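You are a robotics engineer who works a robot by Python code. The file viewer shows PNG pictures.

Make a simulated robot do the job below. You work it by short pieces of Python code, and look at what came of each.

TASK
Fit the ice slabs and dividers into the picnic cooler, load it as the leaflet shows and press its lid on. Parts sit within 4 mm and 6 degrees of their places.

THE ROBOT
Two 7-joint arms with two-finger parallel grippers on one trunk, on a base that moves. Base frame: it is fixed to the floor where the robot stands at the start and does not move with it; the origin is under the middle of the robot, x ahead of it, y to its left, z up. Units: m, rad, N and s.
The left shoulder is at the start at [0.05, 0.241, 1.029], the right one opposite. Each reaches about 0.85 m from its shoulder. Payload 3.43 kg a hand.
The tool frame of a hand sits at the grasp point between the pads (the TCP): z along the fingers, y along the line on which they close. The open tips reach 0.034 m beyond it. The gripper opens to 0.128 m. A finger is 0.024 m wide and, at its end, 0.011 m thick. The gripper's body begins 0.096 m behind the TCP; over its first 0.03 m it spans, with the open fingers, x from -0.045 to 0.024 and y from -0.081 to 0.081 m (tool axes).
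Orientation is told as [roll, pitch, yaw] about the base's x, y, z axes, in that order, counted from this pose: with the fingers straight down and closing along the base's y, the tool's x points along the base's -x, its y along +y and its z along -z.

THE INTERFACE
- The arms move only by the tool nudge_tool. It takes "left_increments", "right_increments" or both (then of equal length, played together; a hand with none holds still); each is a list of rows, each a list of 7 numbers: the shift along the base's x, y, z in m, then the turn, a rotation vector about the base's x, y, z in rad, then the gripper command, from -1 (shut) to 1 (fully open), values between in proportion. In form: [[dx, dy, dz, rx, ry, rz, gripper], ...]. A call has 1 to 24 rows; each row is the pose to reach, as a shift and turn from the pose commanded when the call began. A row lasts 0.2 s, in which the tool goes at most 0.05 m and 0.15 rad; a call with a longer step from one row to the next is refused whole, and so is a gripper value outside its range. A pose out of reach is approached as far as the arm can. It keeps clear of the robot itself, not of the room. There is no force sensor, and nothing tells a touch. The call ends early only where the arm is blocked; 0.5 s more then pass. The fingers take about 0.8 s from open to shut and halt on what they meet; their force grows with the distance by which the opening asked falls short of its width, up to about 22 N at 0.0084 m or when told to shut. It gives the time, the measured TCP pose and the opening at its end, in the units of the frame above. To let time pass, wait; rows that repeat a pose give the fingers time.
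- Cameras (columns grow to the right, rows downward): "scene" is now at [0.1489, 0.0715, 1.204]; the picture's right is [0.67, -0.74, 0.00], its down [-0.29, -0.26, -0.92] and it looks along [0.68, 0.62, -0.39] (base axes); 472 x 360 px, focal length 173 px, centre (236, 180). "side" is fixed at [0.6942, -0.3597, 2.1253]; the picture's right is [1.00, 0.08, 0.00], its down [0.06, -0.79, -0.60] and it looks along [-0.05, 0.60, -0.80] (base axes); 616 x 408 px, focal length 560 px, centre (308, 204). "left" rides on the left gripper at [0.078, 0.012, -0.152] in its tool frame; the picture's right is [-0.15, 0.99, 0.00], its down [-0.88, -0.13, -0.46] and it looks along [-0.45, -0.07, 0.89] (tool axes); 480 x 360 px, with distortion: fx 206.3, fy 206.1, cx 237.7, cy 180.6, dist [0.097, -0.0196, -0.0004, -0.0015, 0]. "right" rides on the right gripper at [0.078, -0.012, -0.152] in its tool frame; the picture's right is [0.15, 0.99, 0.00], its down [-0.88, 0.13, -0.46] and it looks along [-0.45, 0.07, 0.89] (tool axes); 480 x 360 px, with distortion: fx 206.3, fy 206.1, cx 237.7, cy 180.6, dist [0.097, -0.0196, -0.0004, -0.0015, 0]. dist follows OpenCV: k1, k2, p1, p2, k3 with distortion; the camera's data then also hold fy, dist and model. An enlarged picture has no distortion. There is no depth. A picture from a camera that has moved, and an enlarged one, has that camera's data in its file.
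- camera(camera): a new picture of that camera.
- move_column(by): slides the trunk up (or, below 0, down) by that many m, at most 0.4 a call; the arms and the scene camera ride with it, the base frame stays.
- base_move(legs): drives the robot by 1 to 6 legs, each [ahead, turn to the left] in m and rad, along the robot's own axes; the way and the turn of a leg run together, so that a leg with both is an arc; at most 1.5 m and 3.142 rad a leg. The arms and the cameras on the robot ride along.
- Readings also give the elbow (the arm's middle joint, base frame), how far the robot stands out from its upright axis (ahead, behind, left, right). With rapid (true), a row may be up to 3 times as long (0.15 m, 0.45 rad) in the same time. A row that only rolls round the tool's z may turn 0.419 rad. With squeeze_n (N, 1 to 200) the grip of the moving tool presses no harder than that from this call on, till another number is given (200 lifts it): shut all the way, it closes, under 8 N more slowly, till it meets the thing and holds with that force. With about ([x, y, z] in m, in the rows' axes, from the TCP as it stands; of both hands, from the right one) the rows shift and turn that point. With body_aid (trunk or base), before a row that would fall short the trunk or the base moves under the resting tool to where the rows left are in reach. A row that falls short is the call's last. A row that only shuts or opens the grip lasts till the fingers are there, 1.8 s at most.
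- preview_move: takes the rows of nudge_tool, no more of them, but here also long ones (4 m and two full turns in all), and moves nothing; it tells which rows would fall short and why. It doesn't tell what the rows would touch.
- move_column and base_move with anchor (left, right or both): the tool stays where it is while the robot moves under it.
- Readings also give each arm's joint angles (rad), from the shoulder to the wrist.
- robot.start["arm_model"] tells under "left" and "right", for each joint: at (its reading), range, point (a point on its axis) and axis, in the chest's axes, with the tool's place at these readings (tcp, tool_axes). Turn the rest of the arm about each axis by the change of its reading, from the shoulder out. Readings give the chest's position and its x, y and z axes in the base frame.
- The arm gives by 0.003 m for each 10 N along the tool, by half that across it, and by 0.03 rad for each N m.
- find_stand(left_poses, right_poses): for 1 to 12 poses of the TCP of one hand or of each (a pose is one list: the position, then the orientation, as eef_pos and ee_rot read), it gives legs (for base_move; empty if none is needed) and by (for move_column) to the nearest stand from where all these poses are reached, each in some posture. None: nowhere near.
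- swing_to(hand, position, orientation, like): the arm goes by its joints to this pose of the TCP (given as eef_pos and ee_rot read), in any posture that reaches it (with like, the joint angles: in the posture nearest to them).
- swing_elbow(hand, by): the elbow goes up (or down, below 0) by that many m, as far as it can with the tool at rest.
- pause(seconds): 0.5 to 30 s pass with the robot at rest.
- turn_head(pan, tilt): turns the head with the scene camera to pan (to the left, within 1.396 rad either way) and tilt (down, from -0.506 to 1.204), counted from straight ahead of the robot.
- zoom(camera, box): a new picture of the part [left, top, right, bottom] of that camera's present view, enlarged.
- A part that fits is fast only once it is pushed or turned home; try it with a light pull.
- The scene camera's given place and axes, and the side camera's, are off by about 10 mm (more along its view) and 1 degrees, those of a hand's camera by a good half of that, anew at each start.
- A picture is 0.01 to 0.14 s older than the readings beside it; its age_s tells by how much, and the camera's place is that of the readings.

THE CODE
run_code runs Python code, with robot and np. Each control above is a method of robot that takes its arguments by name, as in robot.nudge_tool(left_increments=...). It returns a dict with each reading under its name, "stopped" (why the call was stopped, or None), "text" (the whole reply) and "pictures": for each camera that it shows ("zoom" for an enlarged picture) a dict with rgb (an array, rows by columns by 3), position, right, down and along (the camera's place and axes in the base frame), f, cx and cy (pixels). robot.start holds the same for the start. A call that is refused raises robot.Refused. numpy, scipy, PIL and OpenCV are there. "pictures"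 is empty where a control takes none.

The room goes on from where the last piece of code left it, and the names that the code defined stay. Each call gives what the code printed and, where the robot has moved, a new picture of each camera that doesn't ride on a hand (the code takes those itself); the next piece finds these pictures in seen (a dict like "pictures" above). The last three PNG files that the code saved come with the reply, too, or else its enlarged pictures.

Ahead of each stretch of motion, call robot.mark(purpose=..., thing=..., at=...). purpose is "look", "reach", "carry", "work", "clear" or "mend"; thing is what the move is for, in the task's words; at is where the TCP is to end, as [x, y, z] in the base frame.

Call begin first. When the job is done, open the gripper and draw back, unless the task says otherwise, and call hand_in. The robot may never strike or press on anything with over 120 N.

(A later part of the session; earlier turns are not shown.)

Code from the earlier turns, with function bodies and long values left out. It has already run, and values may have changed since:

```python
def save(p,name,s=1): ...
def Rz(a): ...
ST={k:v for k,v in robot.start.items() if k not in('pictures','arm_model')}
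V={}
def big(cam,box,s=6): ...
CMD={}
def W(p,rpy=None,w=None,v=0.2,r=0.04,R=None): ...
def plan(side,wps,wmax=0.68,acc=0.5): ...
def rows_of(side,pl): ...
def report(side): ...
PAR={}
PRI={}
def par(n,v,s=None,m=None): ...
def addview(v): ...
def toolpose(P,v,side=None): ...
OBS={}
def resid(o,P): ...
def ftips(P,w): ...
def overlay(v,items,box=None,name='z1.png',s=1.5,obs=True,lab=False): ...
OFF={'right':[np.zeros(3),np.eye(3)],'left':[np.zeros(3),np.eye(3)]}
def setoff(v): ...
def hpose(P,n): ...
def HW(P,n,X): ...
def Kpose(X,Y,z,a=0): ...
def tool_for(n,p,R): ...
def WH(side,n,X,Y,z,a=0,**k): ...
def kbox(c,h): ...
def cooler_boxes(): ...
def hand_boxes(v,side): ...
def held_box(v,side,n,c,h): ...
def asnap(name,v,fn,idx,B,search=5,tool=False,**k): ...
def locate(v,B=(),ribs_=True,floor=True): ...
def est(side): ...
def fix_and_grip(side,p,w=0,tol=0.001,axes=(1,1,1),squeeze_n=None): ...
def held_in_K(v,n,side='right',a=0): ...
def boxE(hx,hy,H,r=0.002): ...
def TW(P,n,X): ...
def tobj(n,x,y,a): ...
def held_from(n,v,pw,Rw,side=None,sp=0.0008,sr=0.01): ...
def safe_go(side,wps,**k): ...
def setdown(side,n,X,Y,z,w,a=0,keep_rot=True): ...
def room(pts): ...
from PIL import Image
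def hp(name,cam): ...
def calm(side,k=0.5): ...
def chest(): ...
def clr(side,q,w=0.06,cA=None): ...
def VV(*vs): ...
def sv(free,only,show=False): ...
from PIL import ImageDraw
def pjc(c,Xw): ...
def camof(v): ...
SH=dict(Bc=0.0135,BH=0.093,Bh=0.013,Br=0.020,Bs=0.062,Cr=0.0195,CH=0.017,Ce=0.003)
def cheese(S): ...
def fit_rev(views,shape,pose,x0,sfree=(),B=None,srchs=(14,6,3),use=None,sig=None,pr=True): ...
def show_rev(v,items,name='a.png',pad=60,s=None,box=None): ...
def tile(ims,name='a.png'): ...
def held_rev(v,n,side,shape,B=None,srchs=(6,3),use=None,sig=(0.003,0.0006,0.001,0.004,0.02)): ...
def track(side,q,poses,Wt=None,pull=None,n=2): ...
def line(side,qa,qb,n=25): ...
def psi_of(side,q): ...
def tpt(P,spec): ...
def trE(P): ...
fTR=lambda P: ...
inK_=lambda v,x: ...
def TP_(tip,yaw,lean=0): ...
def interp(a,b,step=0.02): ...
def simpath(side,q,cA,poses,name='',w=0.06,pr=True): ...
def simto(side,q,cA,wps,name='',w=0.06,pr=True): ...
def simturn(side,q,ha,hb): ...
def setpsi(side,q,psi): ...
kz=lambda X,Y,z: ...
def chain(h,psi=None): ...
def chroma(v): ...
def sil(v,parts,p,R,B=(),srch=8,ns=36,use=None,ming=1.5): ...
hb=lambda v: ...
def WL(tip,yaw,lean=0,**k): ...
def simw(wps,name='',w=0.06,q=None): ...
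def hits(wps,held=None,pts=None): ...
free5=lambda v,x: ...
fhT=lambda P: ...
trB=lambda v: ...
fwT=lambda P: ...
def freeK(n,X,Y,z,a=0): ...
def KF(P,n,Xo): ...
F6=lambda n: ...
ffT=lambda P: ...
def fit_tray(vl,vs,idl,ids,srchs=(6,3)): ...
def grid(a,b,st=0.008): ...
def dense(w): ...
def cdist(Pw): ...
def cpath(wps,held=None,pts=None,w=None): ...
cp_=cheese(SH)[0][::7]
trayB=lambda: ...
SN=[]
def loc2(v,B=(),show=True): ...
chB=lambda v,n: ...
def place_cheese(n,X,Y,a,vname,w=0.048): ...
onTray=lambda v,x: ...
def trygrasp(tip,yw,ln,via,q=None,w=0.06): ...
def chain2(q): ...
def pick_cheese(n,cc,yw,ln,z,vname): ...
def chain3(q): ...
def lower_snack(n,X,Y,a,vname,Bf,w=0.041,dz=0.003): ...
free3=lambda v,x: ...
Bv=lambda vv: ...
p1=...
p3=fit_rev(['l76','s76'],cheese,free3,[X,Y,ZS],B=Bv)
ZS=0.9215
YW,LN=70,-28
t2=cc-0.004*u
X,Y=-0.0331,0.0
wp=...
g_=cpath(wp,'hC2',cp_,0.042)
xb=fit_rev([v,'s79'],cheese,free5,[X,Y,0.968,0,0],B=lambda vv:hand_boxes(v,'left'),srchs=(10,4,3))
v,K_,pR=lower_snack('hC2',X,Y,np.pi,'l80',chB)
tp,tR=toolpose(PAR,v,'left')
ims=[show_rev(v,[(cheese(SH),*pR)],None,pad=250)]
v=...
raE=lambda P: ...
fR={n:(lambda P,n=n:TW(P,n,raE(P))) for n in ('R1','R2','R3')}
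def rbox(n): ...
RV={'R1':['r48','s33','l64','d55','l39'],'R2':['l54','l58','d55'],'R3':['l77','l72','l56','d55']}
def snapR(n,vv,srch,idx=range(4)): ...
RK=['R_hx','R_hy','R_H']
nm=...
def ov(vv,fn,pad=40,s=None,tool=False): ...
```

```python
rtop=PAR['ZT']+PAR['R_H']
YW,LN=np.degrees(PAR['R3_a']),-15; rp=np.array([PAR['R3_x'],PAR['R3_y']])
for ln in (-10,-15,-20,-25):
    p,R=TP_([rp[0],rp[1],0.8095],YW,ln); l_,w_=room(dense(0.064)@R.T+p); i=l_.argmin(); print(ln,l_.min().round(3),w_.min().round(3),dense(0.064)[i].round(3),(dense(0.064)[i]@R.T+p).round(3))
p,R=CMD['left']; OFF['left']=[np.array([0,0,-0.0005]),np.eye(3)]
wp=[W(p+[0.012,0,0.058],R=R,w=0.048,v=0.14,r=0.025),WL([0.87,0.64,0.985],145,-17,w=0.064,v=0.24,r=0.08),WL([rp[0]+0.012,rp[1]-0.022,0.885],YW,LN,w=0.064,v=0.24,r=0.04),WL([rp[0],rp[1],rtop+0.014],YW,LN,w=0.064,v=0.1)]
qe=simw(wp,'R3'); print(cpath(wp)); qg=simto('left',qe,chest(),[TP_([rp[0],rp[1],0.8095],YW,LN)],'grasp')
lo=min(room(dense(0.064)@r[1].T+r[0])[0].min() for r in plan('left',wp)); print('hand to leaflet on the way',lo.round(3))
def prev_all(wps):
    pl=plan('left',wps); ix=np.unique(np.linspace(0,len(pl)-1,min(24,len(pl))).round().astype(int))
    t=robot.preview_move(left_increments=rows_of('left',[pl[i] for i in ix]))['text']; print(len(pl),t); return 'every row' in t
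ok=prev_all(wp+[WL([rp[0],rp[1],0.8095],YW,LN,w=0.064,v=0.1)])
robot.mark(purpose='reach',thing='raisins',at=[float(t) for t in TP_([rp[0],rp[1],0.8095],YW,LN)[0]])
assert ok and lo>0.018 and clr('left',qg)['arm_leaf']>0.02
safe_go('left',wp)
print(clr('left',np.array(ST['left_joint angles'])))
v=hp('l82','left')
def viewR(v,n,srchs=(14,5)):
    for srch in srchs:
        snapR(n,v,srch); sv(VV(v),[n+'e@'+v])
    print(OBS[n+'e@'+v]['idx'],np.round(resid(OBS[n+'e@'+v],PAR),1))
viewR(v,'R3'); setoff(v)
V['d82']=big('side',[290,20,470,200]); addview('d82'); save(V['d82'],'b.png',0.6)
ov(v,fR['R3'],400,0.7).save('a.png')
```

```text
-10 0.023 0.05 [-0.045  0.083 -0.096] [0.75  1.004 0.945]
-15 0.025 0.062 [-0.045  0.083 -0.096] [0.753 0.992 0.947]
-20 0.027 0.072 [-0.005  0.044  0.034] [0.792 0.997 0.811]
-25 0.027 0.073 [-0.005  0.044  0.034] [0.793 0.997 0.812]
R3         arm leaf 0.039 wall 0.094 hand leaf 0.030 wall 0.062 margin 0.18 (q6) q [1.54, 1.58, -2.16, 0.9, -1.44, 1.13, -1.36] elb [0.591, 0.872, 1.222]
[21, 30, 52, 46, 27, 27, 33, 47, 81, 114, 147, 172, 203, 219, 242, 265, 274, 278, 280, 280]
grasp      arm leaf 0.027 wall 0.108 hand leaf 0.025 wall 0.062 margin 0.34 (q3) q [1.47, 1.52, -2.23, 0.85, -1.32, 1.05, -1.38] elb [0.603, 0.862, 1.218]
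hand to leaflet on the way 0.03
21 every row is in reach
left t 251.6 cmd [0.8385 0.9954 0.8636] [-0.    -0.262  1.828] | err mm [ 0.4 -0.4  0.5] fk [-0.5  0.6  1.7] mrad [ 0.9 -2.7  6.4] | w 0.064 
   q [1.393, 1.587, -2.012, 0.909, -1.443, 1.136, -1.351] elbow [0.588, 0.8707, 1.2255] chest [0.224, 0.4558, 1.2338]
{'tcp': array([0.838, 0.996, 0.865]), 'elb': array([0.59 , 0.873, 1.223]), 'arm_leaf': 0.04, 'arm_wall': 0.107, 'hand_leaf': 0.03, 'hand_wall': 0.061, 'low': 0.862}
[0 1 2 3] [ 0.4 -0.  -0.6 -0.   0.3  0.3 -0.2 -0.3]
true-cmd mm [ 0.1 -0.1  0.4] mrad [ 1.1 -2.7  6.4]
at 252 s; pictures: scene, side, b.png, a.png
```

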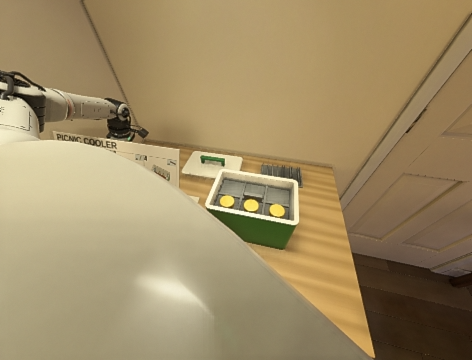

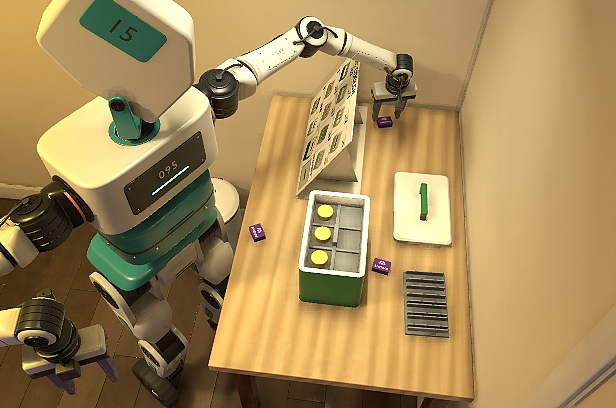

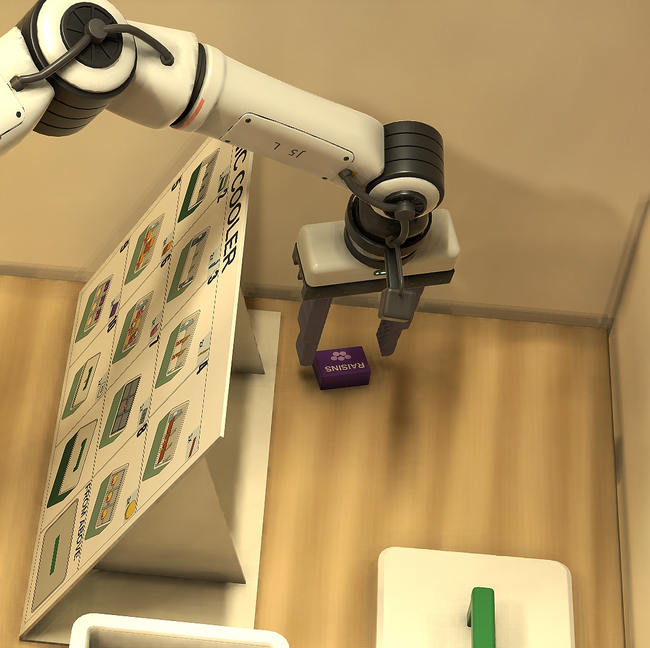

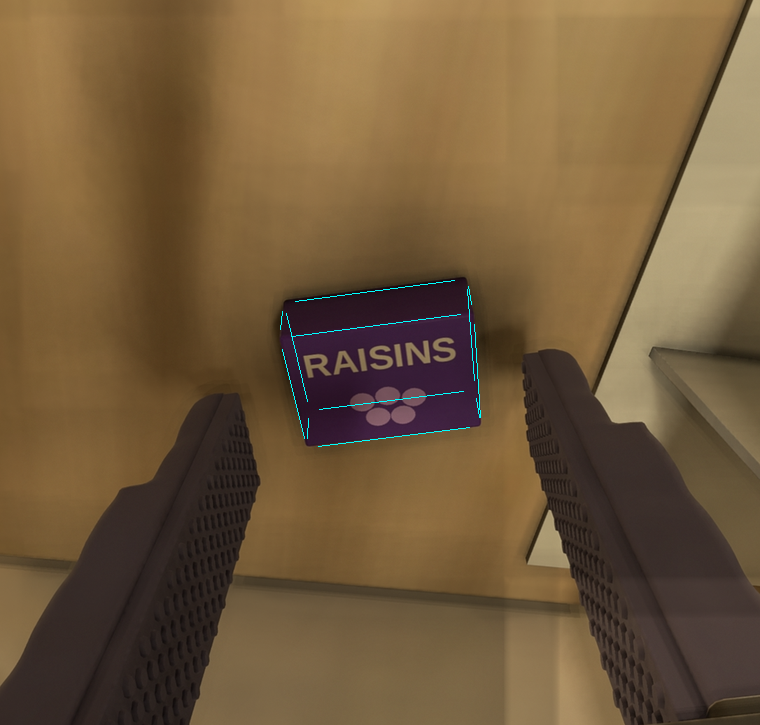

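```python
def pick_raisin(n,yw,ln,z,w,vname,off=(0,0)):
    calm('left')
    tipg=[PAR[n+'_x']+off[0],PAR[n+'_y']+off[1],z]; pg,Rg=TP_(tipg,yw,ln)
    wp=[WL(tipg,yw,ln,w=w,v=0.05)]; simw(wp,'down')
    safe_go('left',wp)
    fix_and_grip('left',pg,0,tol=0.0015,squeeze_n=10)
    v=hp(vname,'left')
    try: viewR(v,n,(10,4))
    except Exception as e: print('no fit',repr(e))
    held_from('h'+n,v,np.array([PAR[n+'_x'],PAR[n+'_y'],PAR['ZT']]),Rz(PAR[n+'_a'])); print(hpose(PAR,'h'+n)[0], 'tip',est('left')[0]+0.034*est('left')[1][:,2])
    return ov(v,fR[n],150,0.8)
im1=pick_raisin('R3',YW,LN,0.8095,0.064,'l83')
im1.save('a.png')
assert 0.043<ST['left_width']<0.049
X,Y=0.0331,0.0
rp_=grid((-0.017,-0.023,0),(0.017,0.023,0.0164))
calm('left',0)
wp=[WL([rp[0]+0.008,rp[1]-0.015,0.885],YW,LN,v=0.14,r=0.04),WL([0.86,0.62,0.998],145,-15,v=0.24,r=0.08),WH('left','hR3',X,Y,0.968,a=np.pi,v=0.2)]
qe=simw(wp,'R3 in'); g_=cpath(wp,'hR3',rp_,0.046); print(g_); assert min(g_)>10
robot.mark(purpose='carry',thing='raisins',at=[float(t) for t in tool_for('hR3',*Kpose(X,Y,ZS,np.pi))[0]])
safe_go('left',wp)
raB=lambda v,n:[held_box(v,'left',n,[0,0,0.0082],[0.017,0.0231,0.0082])]
v=hp('l84','left'); loc2(v,raB(v,'hR3')); setoff(v)
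fhR=lambda n:(lambda P:HW(P,n,raE(P)))
def fit_hraisin(v,n):
    Bs=hand_boxes(v,'left')+cooler_boxes()+trayB()+[held_box(v,'left',n,[0,0,0.0082],[0.0162,0.0223,0.0074])]
    for srch in (9,4):
        asnap(n+'@'+v,v,fhR(n),range(8),Bs,srch,tool=True); sv(F6(n),[n+'@'+v])
    print(OBS[n+'@'+v]['idx'],np.round(resid(OBS[n+'@'+v],PAR),1),{k:round(float(PAR[k])*1e3,1) for k in F6(n)})
fit_hraisin(v,'hR3'); held_in_K(v,'hR3','left',np.pi)
overlay(v,[(ffT,),(fhR('hR3'),True)],[700,400,2000,1400],'b.png',0.7)
```

```text
down       arm leaf 0.027 wall 0.107 hand leaf 0.025 wall 0.062 margin 0.49 (q3) q [1.33, 1.53, -2.07, 0.85, -1.33, 1.06, -1.39] elb [0.602, 0.863, 1.217]
left t 253.0 cmd [0.8384 0.9955 0.8424] [ 0.003 -0.261  1.821] | err mm [-0.4 -0.5  1.6] fk [-1.6  0.4  2.9] mrad [ 1.8 -4.5  4. ] | w 0.064 
   q [1.332, 1.545, -2.058, 0.873, -1.358, 1.065, -1.37] elbow [0.6003, 0.8649, 1.2161] chest [0.224, 0.4558, 1.2338]
left over mm [ 1.   0.  -2.2]
left t 254.8 cmd [0.8394 0.9955 0.8402] [ 0.003 -0.261  1.821] | err mm [ 0.4 -0.9 -0.2] fk [-0.7 -0.1  2. ] mrad [-0.4 -0.1  1.3] | w 0.0454 
   q [1.316, 1.525, -2.065, 0.846, -1.328, 1.059, -1.388] elbow [0.6024, 0.8632, 1.2149] chest [0.224, 0.4558, 1.2338]
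[0 1] [ 1.1  1.1 -3.3 -3.3]
[0.0005 0.     0.0421] tip [0.8371 1.0034 0.808 ]
R3 in      arm leaf 0.032 wall 0.108 hand leaf 0.030 wall 0.064 margin 0.16 (q6) q [1.61, 1.0, -1.62, 1.66, -1.3, 1.64, 1.23] elb [0.697, 0.726, 1.241]
[276, 278, 276, 264, 238, 215, 199, 169, 144, 112, 80, 52, 32, 25, 21, 17, 18, 21]
left t 258.8 cmd [0.7437 0.4476 1.0096] [ 0.004 -0.264  3.092] | err mm [ 1.8 -0.9  2.1] fk [-0.2 -0.4  3.9] mrad [-0.6 -0.1  5.9] | w 0.0453 
   q [1.611, 1.005, -1.602, 1.663, -1.297, 1.655, 1.234] elbow [0.6956, 0.7256, 1.2407] chest [0.2239, 0.4558, 1.2338]
[('K@l84', [0, 1, 2, 3], np.float64(1.67)), ('fT@l84', [1, 2, 3, 6, 7, 16, 17, 18, 19, 20, 26], np.float64(1.08))]
true-cmd mm [ 0.5 -1.3  1.2] mrad [-0.1  0.1  7. ]
[0 1] [ 0.4 -0.3 -0.5  0.2] {'hR3_x': 1.2, 'hR3_y': -0.0, 'hR3_z': 42.5, 'hR3_rx': -0.0, 'hR3_ry': 1.4, 'hR3_a': 1.4}
hR3 in cooler mm [ 33.9  -1.8 969.4] mrad [-1.3  1.3  2.1]
at 259 s; pictures: scene, side, a.png, b.png
```

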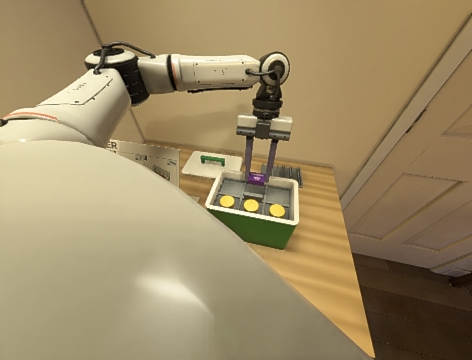

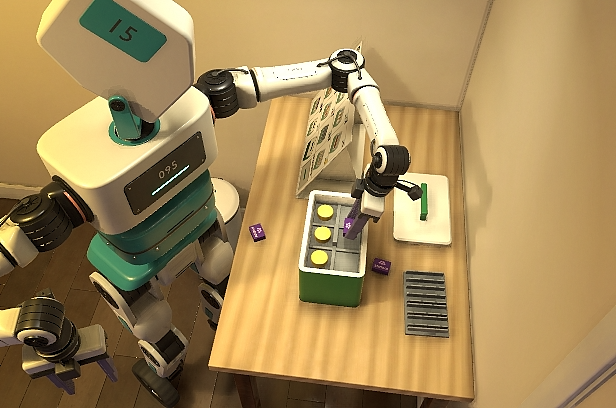

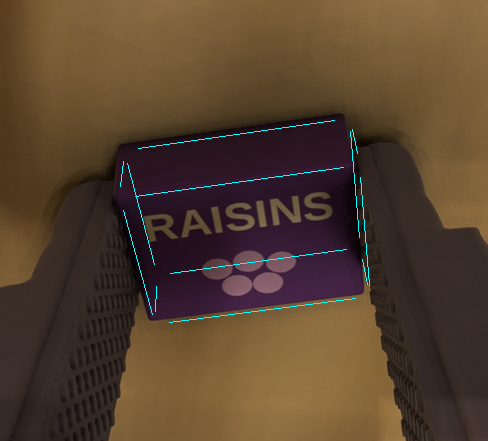

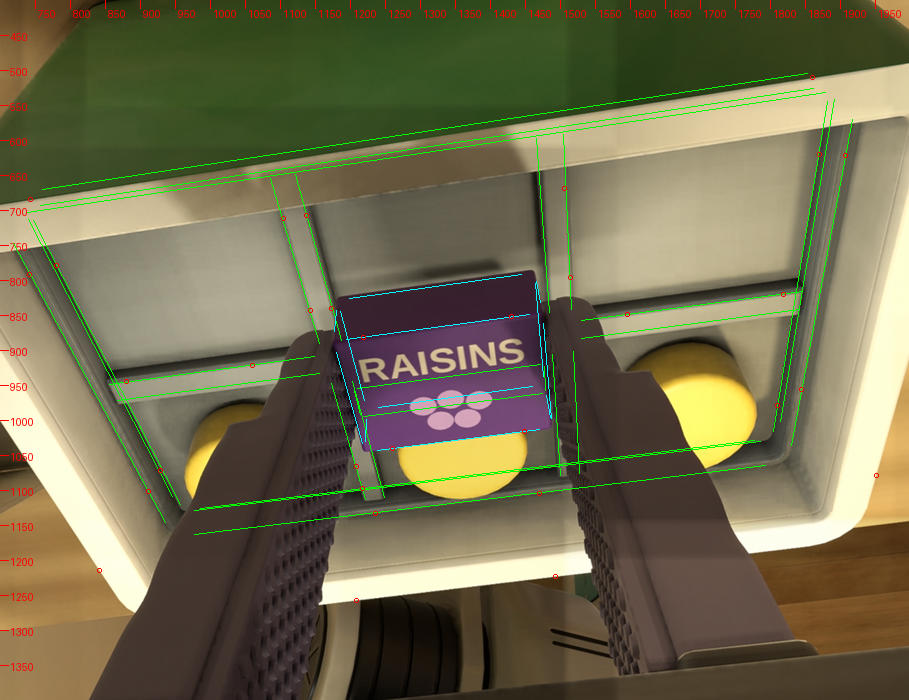

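```python
v,K_,pR=lower_snack('hR3',X,Y,np.pi,'l85',raB,w=0.046)
tp,tR=toolpose(PAR,v,'left'); print('lowest fingertip corner over the tray floor mm',round(((np.array(ftips(PAR,0.046))@tR.T+tp)[:,2].min()-ZS)*1e3,1))
overlay(v,[(fhR('hR3'),True)],[900,600,1800,1250],'a.png',0.7,obs=False)
def placedR(n,X,Y,views,hv):
    if n+'_x' not in PAR: freeK(n,X,Y,ZS); PRI[n+'_rx']=(0,0.002); PRI[n+'_ry']=(0,0.002); PRI[n+'_z']=(ZS,0.002)
    fn=lambda P:KF(P,n,raE(P))
    for srch in (10,4):
        nm=[]
        for vv in views:
            own=(Kpose(PAR[n+'_x'],PAR[n+'_y'],PAR[n+'_z']+0.0082)[0],np.array([0.0162,0.0223,0.0074]),Rz(PAR['K_a']+PAR[n+'_a']))
            asnap(n+'@'+vv,vv,fn,range(4),(hand_boxes(hv,'left') if hv else [])+cooler_boxes()+trayB()+[own],srch)
            if n+'@'+vv in OBS: nm.append(n+'@'+vv)
        sv(F6(n),nm)
    print(n,{k[len(n)+1:]:round(float(PAR[k])*1e3,1) for k in F6(n)},[(k,OBS[k]['idx'].tolist(),np.abs(resid(OBS[k],PAR)).max().round(1)) for k in nm]); return fn
if np.hypot(K_[0]-X,K_[1]-Y)<0.004 and 0<K_[2]-ZS<0.007:
    setdown('left','hR3',X,Y,ZS+0.0007,0.0525,a=np.pi)
    v=hp('l86','left'); loc2(v,raB(v,'hR3'))
    V['s86']=big('scene',[190,150,320,260]); addview('s86'); locate('s86',hand_boxes(v,'left')+trayB(),False,False)
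    f3=placedR('pR3',X,Y,[v,'s86'],v)
    overlay('s86',[(f3,)],[80,80,720,480],'b.png',1.4,obs=False)
```

```text
cooler gap [23, 19, 15, 13]
left t 260.0 cmd [0.7434 0.449  0.9661] [ 0.003 -0.263  3.091] | err mm [ 1.1 -1.7  1.9] fk [-0.4 -0.8  2.7] mrad [-1.7  1.3  6. ] | w 0.0453 
   q [1.527, 1.004, -1.628, 1.66, -1.351, 1.566, 1.211] elbow [0.6982, 0.727, 1.2253] chest [0.2241, 0.4557, 1.2338]
[('K@l85', [1, 2, 3], np.float64(2.09)), ('fT@l85', [1, 2, 3, 6, 7, 12, 13, 14, 16, 17, 18, 19], np.float64(1.05))]
true-cmd mm [-0.  -1.9  0.2] mrad [-2.2  1.   8.3]
hR3 in cooler mm [ 33.1  -1.  924.9] mrad [-2.2  0.8  1.3]
lowest fingertip corner over the tray floor mm 8.6
left t 261.3 cmd [0.7434 0.4501 0.9634] [ 0.003 -0.263  3.091] | err mm [-0.5 -0.2  0.9] fk [-1.4  0.7  2.8] mrad [-1.8  1.3  8. ] | w 0.0554 
   q [1.522, 1.012, -1.63, 1.667, -1.354, 1.56, 1.21] elbow [0.6959, 0.7258, 1.2213] chest [0.224, 0.4558, 1.2338]
[('K@l86', [1, 2, 3], np.float64(1.92)), ('fT@l86', [1, 2, 3, 5, 6, 7, 12, 13, 14, 15, 16, 17, 19, 21, 25], np.float64(1.44))]
cooler edges [0, 1, 2, 3] rms 0.39
pR3 {'x': 31.9, 'y': 1.5, 'z': 919.4, 'rx': -0.0, 'ry': 0.5, 'a': -0.2} [('pR3@l86', [0, 1, 2, 3], np.float64(0.7)), ('pR3@s86', [0, 1, 2, 3], np.float64(2.0))]
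at 261 s; pictures: scene, side, a.png, b.png
```

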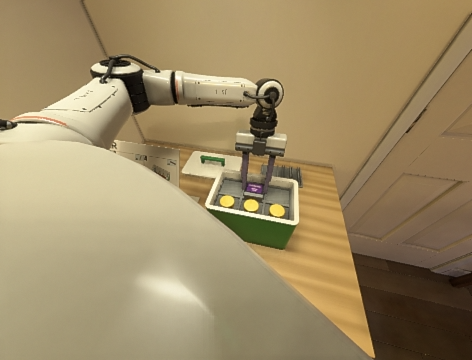

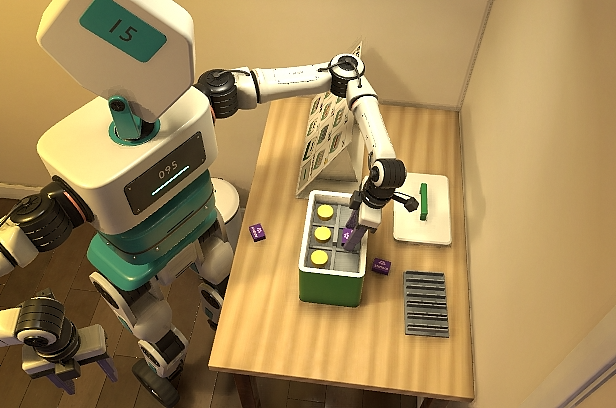

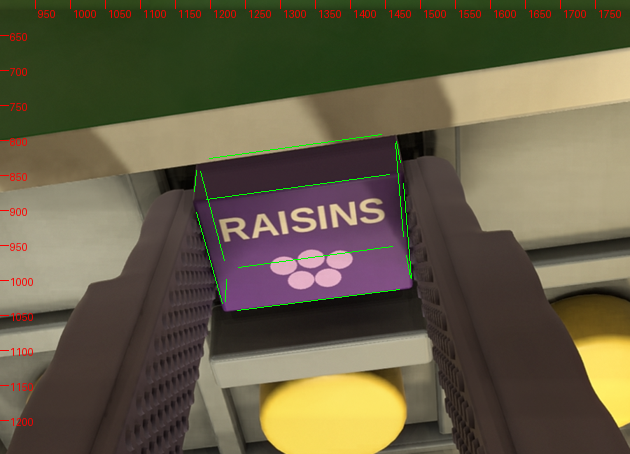

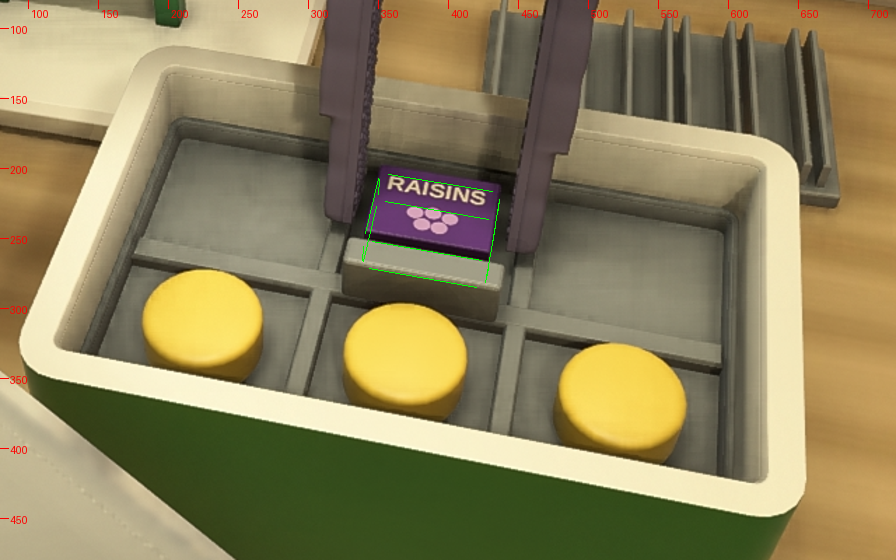

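```python
SN.append(lambda: kbox([0.033,0.0007,ZS-PAR['K_z']+0.0082],[0.017,0.023,0.008]))
YW,LN=np.degrees(PAR['R2_a'])+90,-15; rp=np.array([PAR['R2_x'],PAR['R2_y']])
p,R=CMD['left']; OFF['left']=[np.array([0,0,-0.0005]),np.eye(3)]
wp=[W(p+[0.006,0,0.058],R=R,w=0.0525,v=0.14,r=0.025),WL([rp[0]+0.004,rp[1],0.982],YW,LN,w=0.052,v=0.2,r=0.035),WL([rp[0],rp[1],rtop+0.014],YW,LN,w=0.052,v=0.16)]
qe=simw(wp,'R2'); g_=cpath(wp); print(g_); w2=wp+[WL([rp[0],rp[1],0.8111],YW,LN,w=0.052,v=0.1)]; qg=simw(w2,'grasp'); print(cpath(w2)[-3:])
ok=prev_all(w2)
robot.mark(purpose='reach',thing='raisins',at=[float(t) for t in TP_([rp[0],rp[1],0.8111],YW,LN)[0]])
assert ok and min(g_)>8 and min(cpath(w2))>8 and clr('left',qg)['arm_leaf']>0.02
safe_go('left',wp)
print(clr('left',np.array(ST['left_joint angles'])))
v=hp('l87','left'); viewR(v,'R2'); setoff(v)
ov(v,fR['R2'],400,0.7).save('a.png')
```

```text
R2         arm leaf 0.053 wall 0.110 hand leaf 0.131 wall 0.072 margin 0.26 (q6) q [1.35, 0.73, -1.67, 1.03, -1.43, 1.48, 0.65] elb [0.708, 0.647, 1.178]
[14, 18, 26, 29, 33, 33, 33, 32, 31, 30, 26]
grasp      arm leaf 0.046 wall 0.110 hand leaf 0.131 wall 0.072 margin 0.26 (q6) q [1.32, 0.71, -1.67, 0.99, -1.43, 1.45, 0.63] elb [0.706, 0.642, 1.169]
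[31, 23, 20]
11 every row is in reach
left t 264.0 cmd [0.8383 0.4455 0.8636] [ 0.    -0.262  2.901] | err mm [-2.5 -1.9 -0.3] fk [-3.2 -0.3  1. ] mrad [-1.8  0.7  4.7] | w 0.0523 
   q [1.349, 0.742, -1.662, 1.054, -1.426, 1.485, 0.663] elbow [0.7097, 0.6523, 1.1788] chest [0.224, 0.4558, 1.2338]
{'tcp': array([0.835, 0.445, 0.865]), 'elb': array([0.708, 0.65 , 1.179]), 'arm_leaf': 0.053, 'arm_wall': 0.116, 'hand_leaf': 0.192, 'hand_wall': 0.077, 'low': 0.861}
[0 1 2 3] [-0.8 -1.   0.8  0.5 -0.1 -0.1  0.2  0.4]
true-cmd mm [-2.9 -0.7 -0.4] mrad [-1.6  0.9  4.6]
at 264 s; pictures: scene, side, a.png
```

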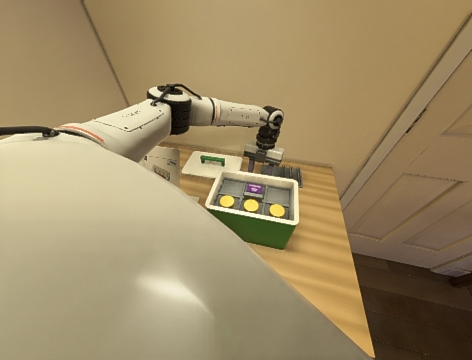

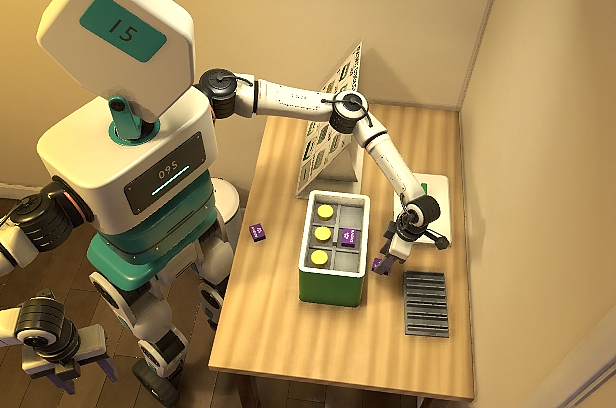

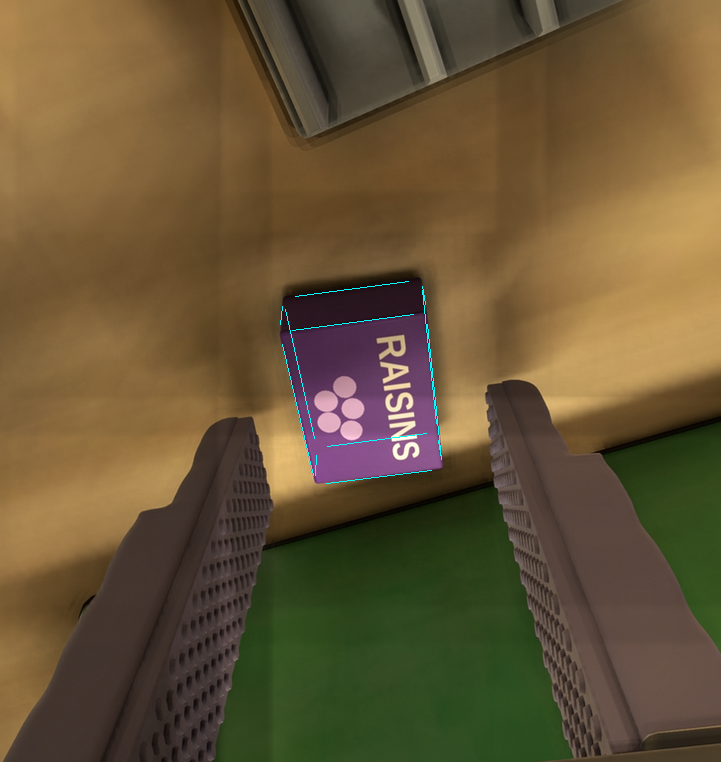

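```python
im1=pick_raisin('R2',YW,LN,0.8116,0.052,'l88')
im1.save('a.png')
assert 0.031<ST['left_width']<0.037
X,Y=0.0327,-0.0722
calm('left',0)
wp=[WL([rp[0]+0.003,rp[1],0.998],YW-12,LN,v=0.18,r=0.03),WH('left','hR2',X,Y,0.968,a=0,v=0.18)]
qe=simw(wp,'R2 in'); g_=cpath(wp,'hR2',rp_,0.034); print(g_); assert min(g_)>10
robot.mark(purpose='carry',thing='raisins',at=[float(t) for t in tool_for('hR2',*Kpose(X,Y,ZS,0))[0]])
safe_go('left',wp)
v=hp('l89','left'); loc2(v,raB(v,'hR2')); setoff(v)
fit_hraisin(v,'hR2'); held_in_K(v,'hR2','left',0)
overlay(v,[(ffT,),(fhR('hR2'),True)],[700,400,2000,1400],'b.png',0.7)
```

```text
down       arm leaf 0.046 wall 0.112 hand leaf 0.195 wall 0.073 margin 0.53 (q6) q [1.32, 0.71, -1.67, 0.98, -1.43, 1.46, 0.62] elb [0.706, 0.64, 1.169]
left t 264.8 cmd [0.8397 0.4456 0.845 ] [-0.002 -0.261  2.897] | err mm [-0.7 -0.7  0.1] fk [-1.9 -0.5  2.6] mrad [-3.   3.5  9.4] | w 0.0523 
   q [1.318, 0.714, -1.663, 0.997, -1.428, 1.461, 0.632] elbow [0.709, 0.6407, 1.1691] chest [0.2241, 0.4558, 1.2338]
left over mm [-0.3  0.6 -1.6]
left t 266.7 cmd [0.8394 0.4461 0.8433] [-0.002 -0.261  2.897] | err mm [-1.  -1.4 -0.6] fk [-1.7 -0.7  1.6] mrad [-3.4  1.5  7.3] | w 0.0338 
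   q [1.314, 0.712, -1.665, 0.995, -1.431, 1.456, 0.63] elbow [0.7039, 0.6411, 1.1694] chest [0.224, 0.4558, 1.2338]
[1 2 3] [ 0.5 -0.9 -0.1  0.1 -0.   0.2]
[0.0028 0.     0.0442] tip [0.8296 0.447  0.8107]
R2 in      arm leaf 0.049 wall 0.112 hand leaf 0.188 wall 0.074 margin 0.18 (q6) q [1.63, 0.61, -1.64, 1.59, -1.52, 1.8, -0.02] elb [0.713, 0.605, 1.249]
[23, 24, 24, 24, 24, 30, 30, 28, 26, 23, 21, 19, 17, 16, 19, 20]
left t 270.2 cmd [0.7304 0.3664 1.0122] [ 0.001 -0.264  1.532] | err mm [ 1.6 -1.8  1.5] fk [ 0.1 -0.4  2.6] mrad [ 4.2 -2.1  7.4] | w 0.0336 
   q [1.653, 0.602, -1.66, 1.58, -1.508, 1.796, -0.021] elbow [0.716, 0.6019, 1.2525] chest [0.224, 0.4558, 1.2338]
[('K@l89', [0, 1, 2], np.float64(0.62)), ('fT@l89', [1, 2, 5, 6, 17, 18, 25, 27], np.float64(1.81))]
true-cmd mm [ 1.3 -0.5  0.5] mrad [ 3.5 -2.4  7.6]
[1 2 3 4 6] [ 0.8  0.4 -0.6 -0.8  0.4 -1.1 -0.1 -2.1  1.8  1.1] {'hR2_x': 3.5, 'hR2_y': 0.3, 'hR2_z': 42.9, 'hR2_rx': -6.8, 'hR2_ry': 5.4, 'hR2_a': 0.2}
hR2 in cooler mm [ 34.1 -74.5 970.4] mrad [-1.5  2.4  3.1]
at 270 s; pictures: scene, side, a.png, b.png
```

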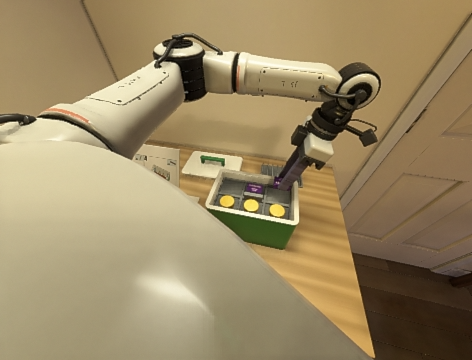

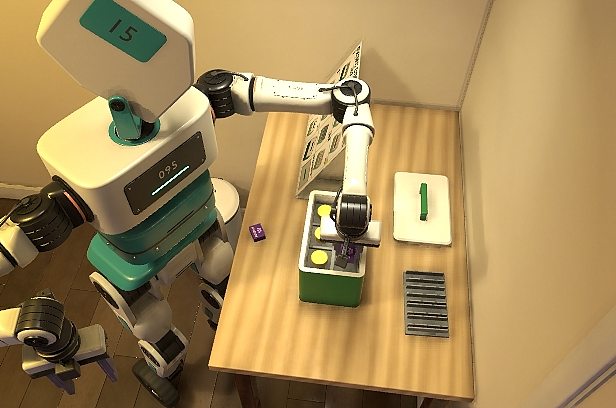

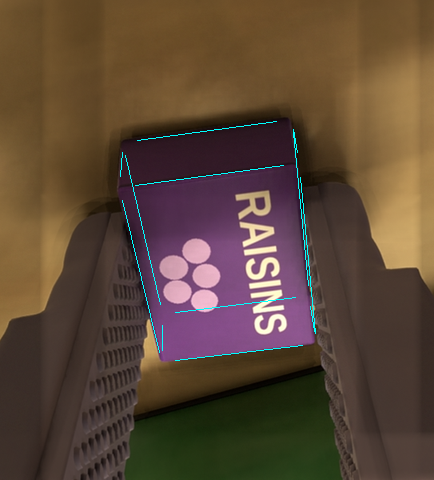

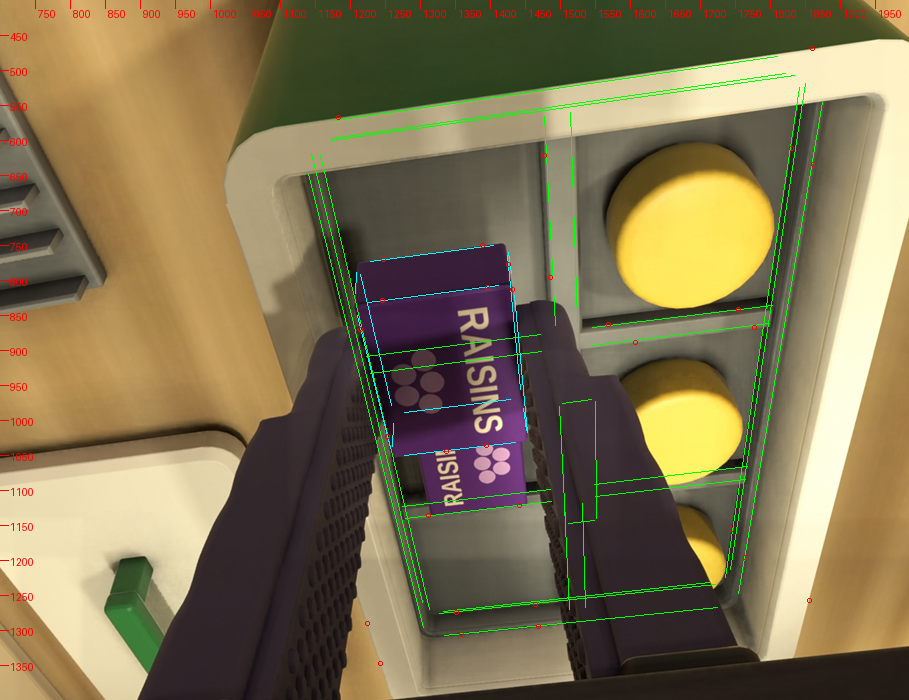

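```python
X,Y=0.0323,-0.0722
PAR['hR2_z']=0.0434; PAR['hR2_x']=0.0032
v,K_,pR=lower_snack('hR2',X,Y,0,'l90',raB,w=0.034,dz=0.004)
tp,tR=toolpose(PAR,v,'left'); print('lowest fingertip corner over the tray floor mm',round(((np.array(ftips(PAR,0.034))@tR.T+tp)[:,2].min()-ZS)*1e3,1))
overlay(v,[(fhR('hR2'),True)],[900,600,1800,1250],'a.png',0.7,obs=False)
if np.hypot(K_[0]-X,K_[1]-Y)<0.004 and 0<K_[2]-ZS<0.008:
    setdown('left','hR2',X,Y,ZS+0.0007,0.0385,a=0)
    v=hp('l91','left'); loc2(v,raB(v,'hR2'))
    V['s91']=big('scene',[190,150,320,260]); addview('s91'); locate('s91',hand_boxes(v,'left')+trayB(),False,False)
    f2=placedR('pR2',X,Y,[v],v)
    for k,x in zip(F6('pR3'),(0.033,0.0007,ZS,0,0,0)): PAR[k]=x
    overlay('s91',[(lambda P:f2(P)[:4],),(lambda P:f3(P)[:4],)],[80,80,720,480],'b.png',1.4,obs=False)
    overlay(v,[(f2,)],[900,600,1800,1250],'c.png',0.7,obs=False)
```

```text
cooler gap [14, 6, 6, 6]
left t 271.4 cmd [0.7291 0.3677 0.9687] [-0.001 -0.265  1.53 ] | err mm [ 2.3 -2.1 -0.9] fk [ 0.1 -1.5  0.3] mrad [4.9 4.1 1.5] | w 0.0336 
   q [1.576, 0.597, -1.695, 1.578, -1.571, 1.719, -0.023] elbow [0.715, 0.6012, 1.2309] chest [0.224, 0.4558, 1.2338]
[('K@l90', [0, 2], np.float64(1.26)), ('fT@l90', [0, 1, 5, 20, 23, 24, 27], np.float64(1.33))]
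true-cmd mm [ 2.3 -2.5 -0.9] mrad [3.9 4.3 3. ]
hR2 in cooler mm [ 33.7 -74.8 925. ] mrad [ 0.1  6.7 -4.5]
lowest fingertip corner over the tray floor mm 10.1
left t 273.1 cmd [0.7278 0.3703 0.9658] [-0.001 -0.265  1.53 ] | err mm [ 0.8 -1.5  0.1] fk [ 0.5 -0.9  1.3] mrad [2.9 5.2 1.8] | w 0.0401 
   q [1.573, 0.609, -1.696, 1.593, -1.574, 1.714, -0.017] elbow [0.7157, 0.6037, 1.2283] chest [0.224, 0.4558, 1.2338]
[('K@l91', [0, 2], np.float64(0.18)), ('fT@l91', [0, 1, 4, 18, 20, 23, 24, 27], np.float64(1.61))]
cooler edges [0, 1, 2, 3] rms 0.28
pR2 {'x': 32.9, 'y': -70.3, 'z': 920.8, 'rx': 0.2, 'ry': 0.1, 'a': 9.3} [('pR2@l91', [0, 1, 2, 3], np.float64(1.0))]
at 273 s; pictures: scene, side, a.png, b.png, c.png
```

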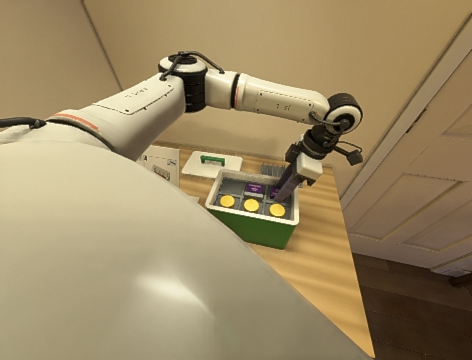

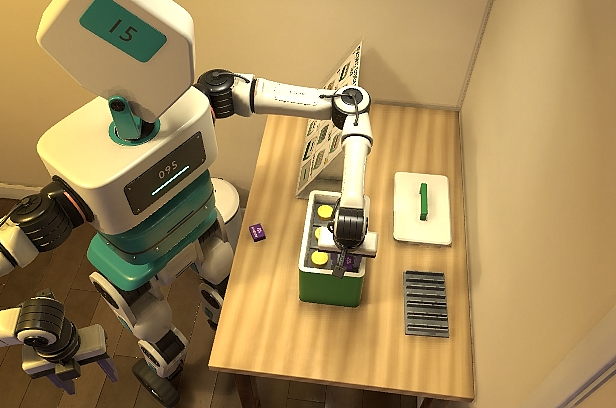

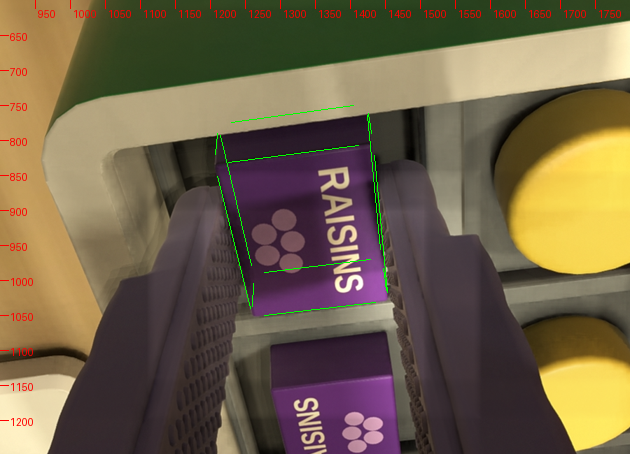

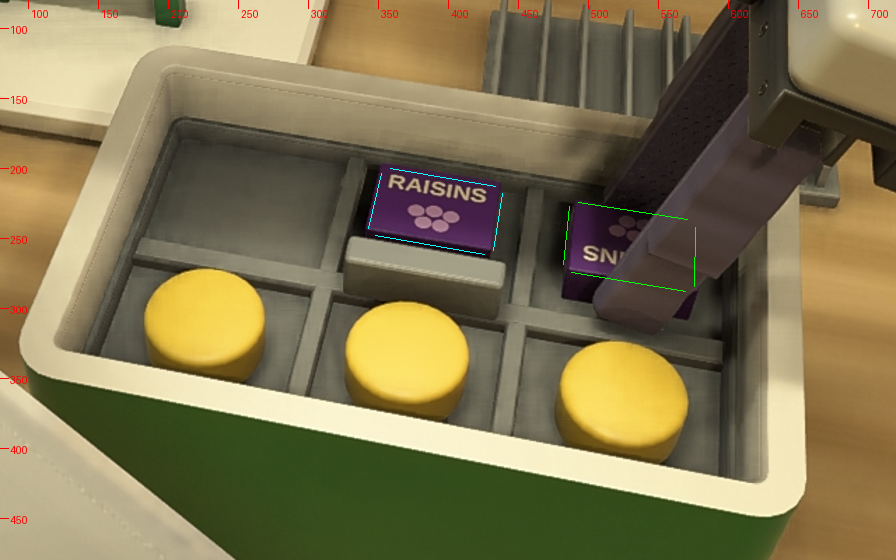

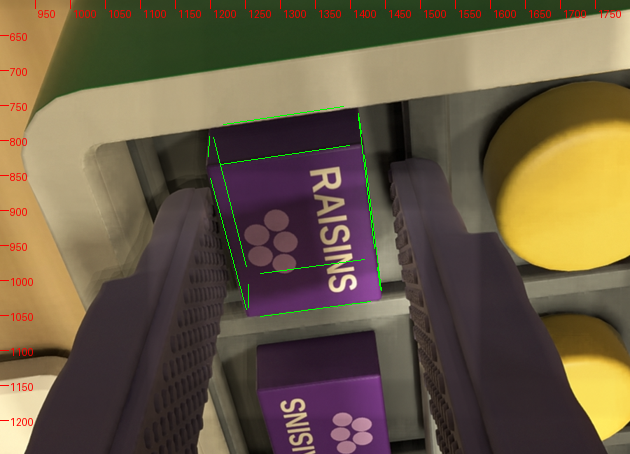

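```python
SN.append(lambda: kbox([0.033,-0.0707,ZS-PAR['K_z']+0.0082],[0.017,0.023,0.008]))
rp=np.array([PAR['R1_x'],PAR['R1_y']]); YW=np.degrees(PAR['R1_a'])+90
p,R=CMD['left']; OFF['left']=[np.array([0,0,-0.0005]),np.eye(3)]
for LN in (-14,-17,-20):
    wp=[W(p+[0.0025,-0.004,0.058],R=R,w=0.0385,v=0.12,r=0.025),WL([0.545,0.465,0.98],YW,LN-3,w=0.052,v=0.22,r=0.04),WL([rp[0]+0.006,rp[1]-0.012,0.865],YW,LN-2,w=0.052,v=0.18,r=0.02),WL([rp[0],rp[1],rtop+0.015],YW,LN,w=0.052,v=0.12)]
    w2=wp+[WL([rp[0],rp[1],0.8118],YW,LN,w=0.052,v=0.1)]; qg=simw(w2,'R1 %d'%LN); print(cpath(w2)); prev_all(w2)
```

```text
R1 -14     arm leaf 0.032 wall 0.280 hand leaf 0.132 wall 0.252 margin 0.03 (q4) q [1.24, 0.85, -2.0, 2.44, -2.01, 1.42, 1.19] elb [0.697, 0.689, 1.156]
[5, 7, 28, 44, 28, 28, 23, 38, 48, 56, 55, 43, 42, 42, 41]
15 every row is in reach
R1 -17     arm leaf 0.031 wall 0.280 hand leaf 0.135 wall 0.252 margin 0.08 (q4) q [1.25, 0.82, -1.99, 2.39, -1.93, 1.43, 1.17] elb [0.699, 0.679, 1.156]
[5, 7, 28, 45, 27, 27, 23, 38, 47, 55, 50, 39, 38, 38, 36]
15 every row is in reach
R1 -20     arm leaf 0.031 wall 0.280 hand leaf 0.138 wall 0.252 margin 0.13 (q4) q [1.26, 0.78, -1.98, 2.35, -1.86, 1.45, 1.14] elb [0.7, 0.669, 1.155]
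[5, 7, 28, 45, 27, 27, 22, 38, 45, 54, 46, 34, 34, 33, 32]
15 every row is in reach
at 273 s; pictures: scene, side
```

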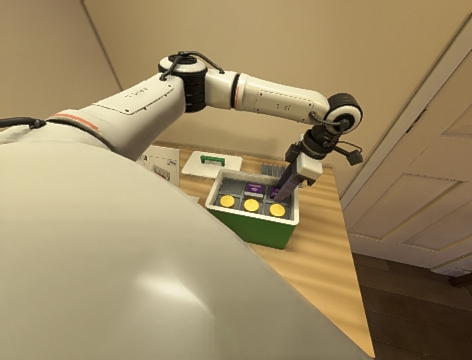

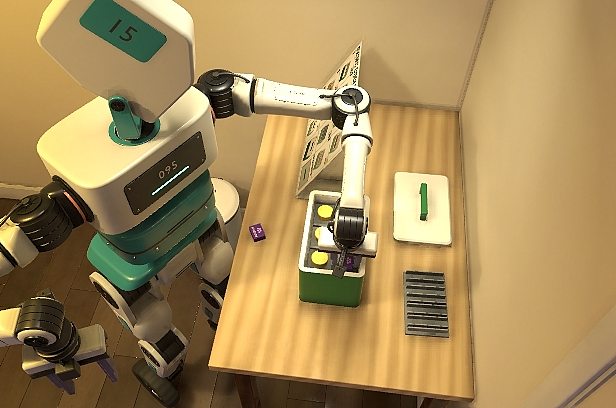

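```python
LN=-17
wp=[W(p+[0.0025,-0.004,0.058],R=R,w=0.0385,v=0.12,r=0.025),WL([0.545,0.465,0.98],YW,LN-3,w=0.052,v=0.22,r=0.04),WL([rp[0]+0.006,rp[1]-0.012,0.865],YW,LN-2,w=0.052,v=0.18,r=0.02),WL([rp[0],rp[1],rtop+0.015],YW,LN,w=0.052,v=0.12)]
robot.mark(purpose='reach',thing='raisins',at=[float(t) for t in TP_([rp[0],rp[1],0.8118],YW,LN)[0]])
safe_go('left',wp)
print(clr('left',np.array(ST['left_joint angles'])))
v=hp('l92','left'); viewR(v,'R1'); setoff(v)
ov(v,fR['R1'],400,0.6).save('a.png')
V['s92']=big('scene',[60,60,320,260]); addview('s92'); save(V['s92'],'b.png',0.7)
```

```text
left t 276.4 cmd [0.4838 0.5177 0.8643] [ 0.    -0.297  2.044] | err mm [-0.7 -0.7  2.8] fk [-0.5 -0.2  2.7] mrad [0.7 1.4 7.9] | w 0.0523 
   q [1.346, 0.817, -1.995, 2.445, -1.848, 1.435, 1.196] elbow [0.7018, 0.673, 1.1723] chest [0.2246, 0.4555, 1.2318]
{'tcp': array([0.483, 0.517, 0.867]), 'elb': array([0.705, 0.675, 1.174]), 'arm_leaf': 0.048, 'arm_wall': 0.305, 'hand_leaf': 0.143, 'hand_wall': 0.478, 'low': 0.863}
[0 1 2 3] [-0.7 -0.2  0.5  0.5  0.4  0.1 -0.4 -0.4]
true-cmd mm [-0.8 -0.9  1.5] mrad [0.4 1.4 8. ]
at 276 s; pictures: scene, side, a.png, b.png
```

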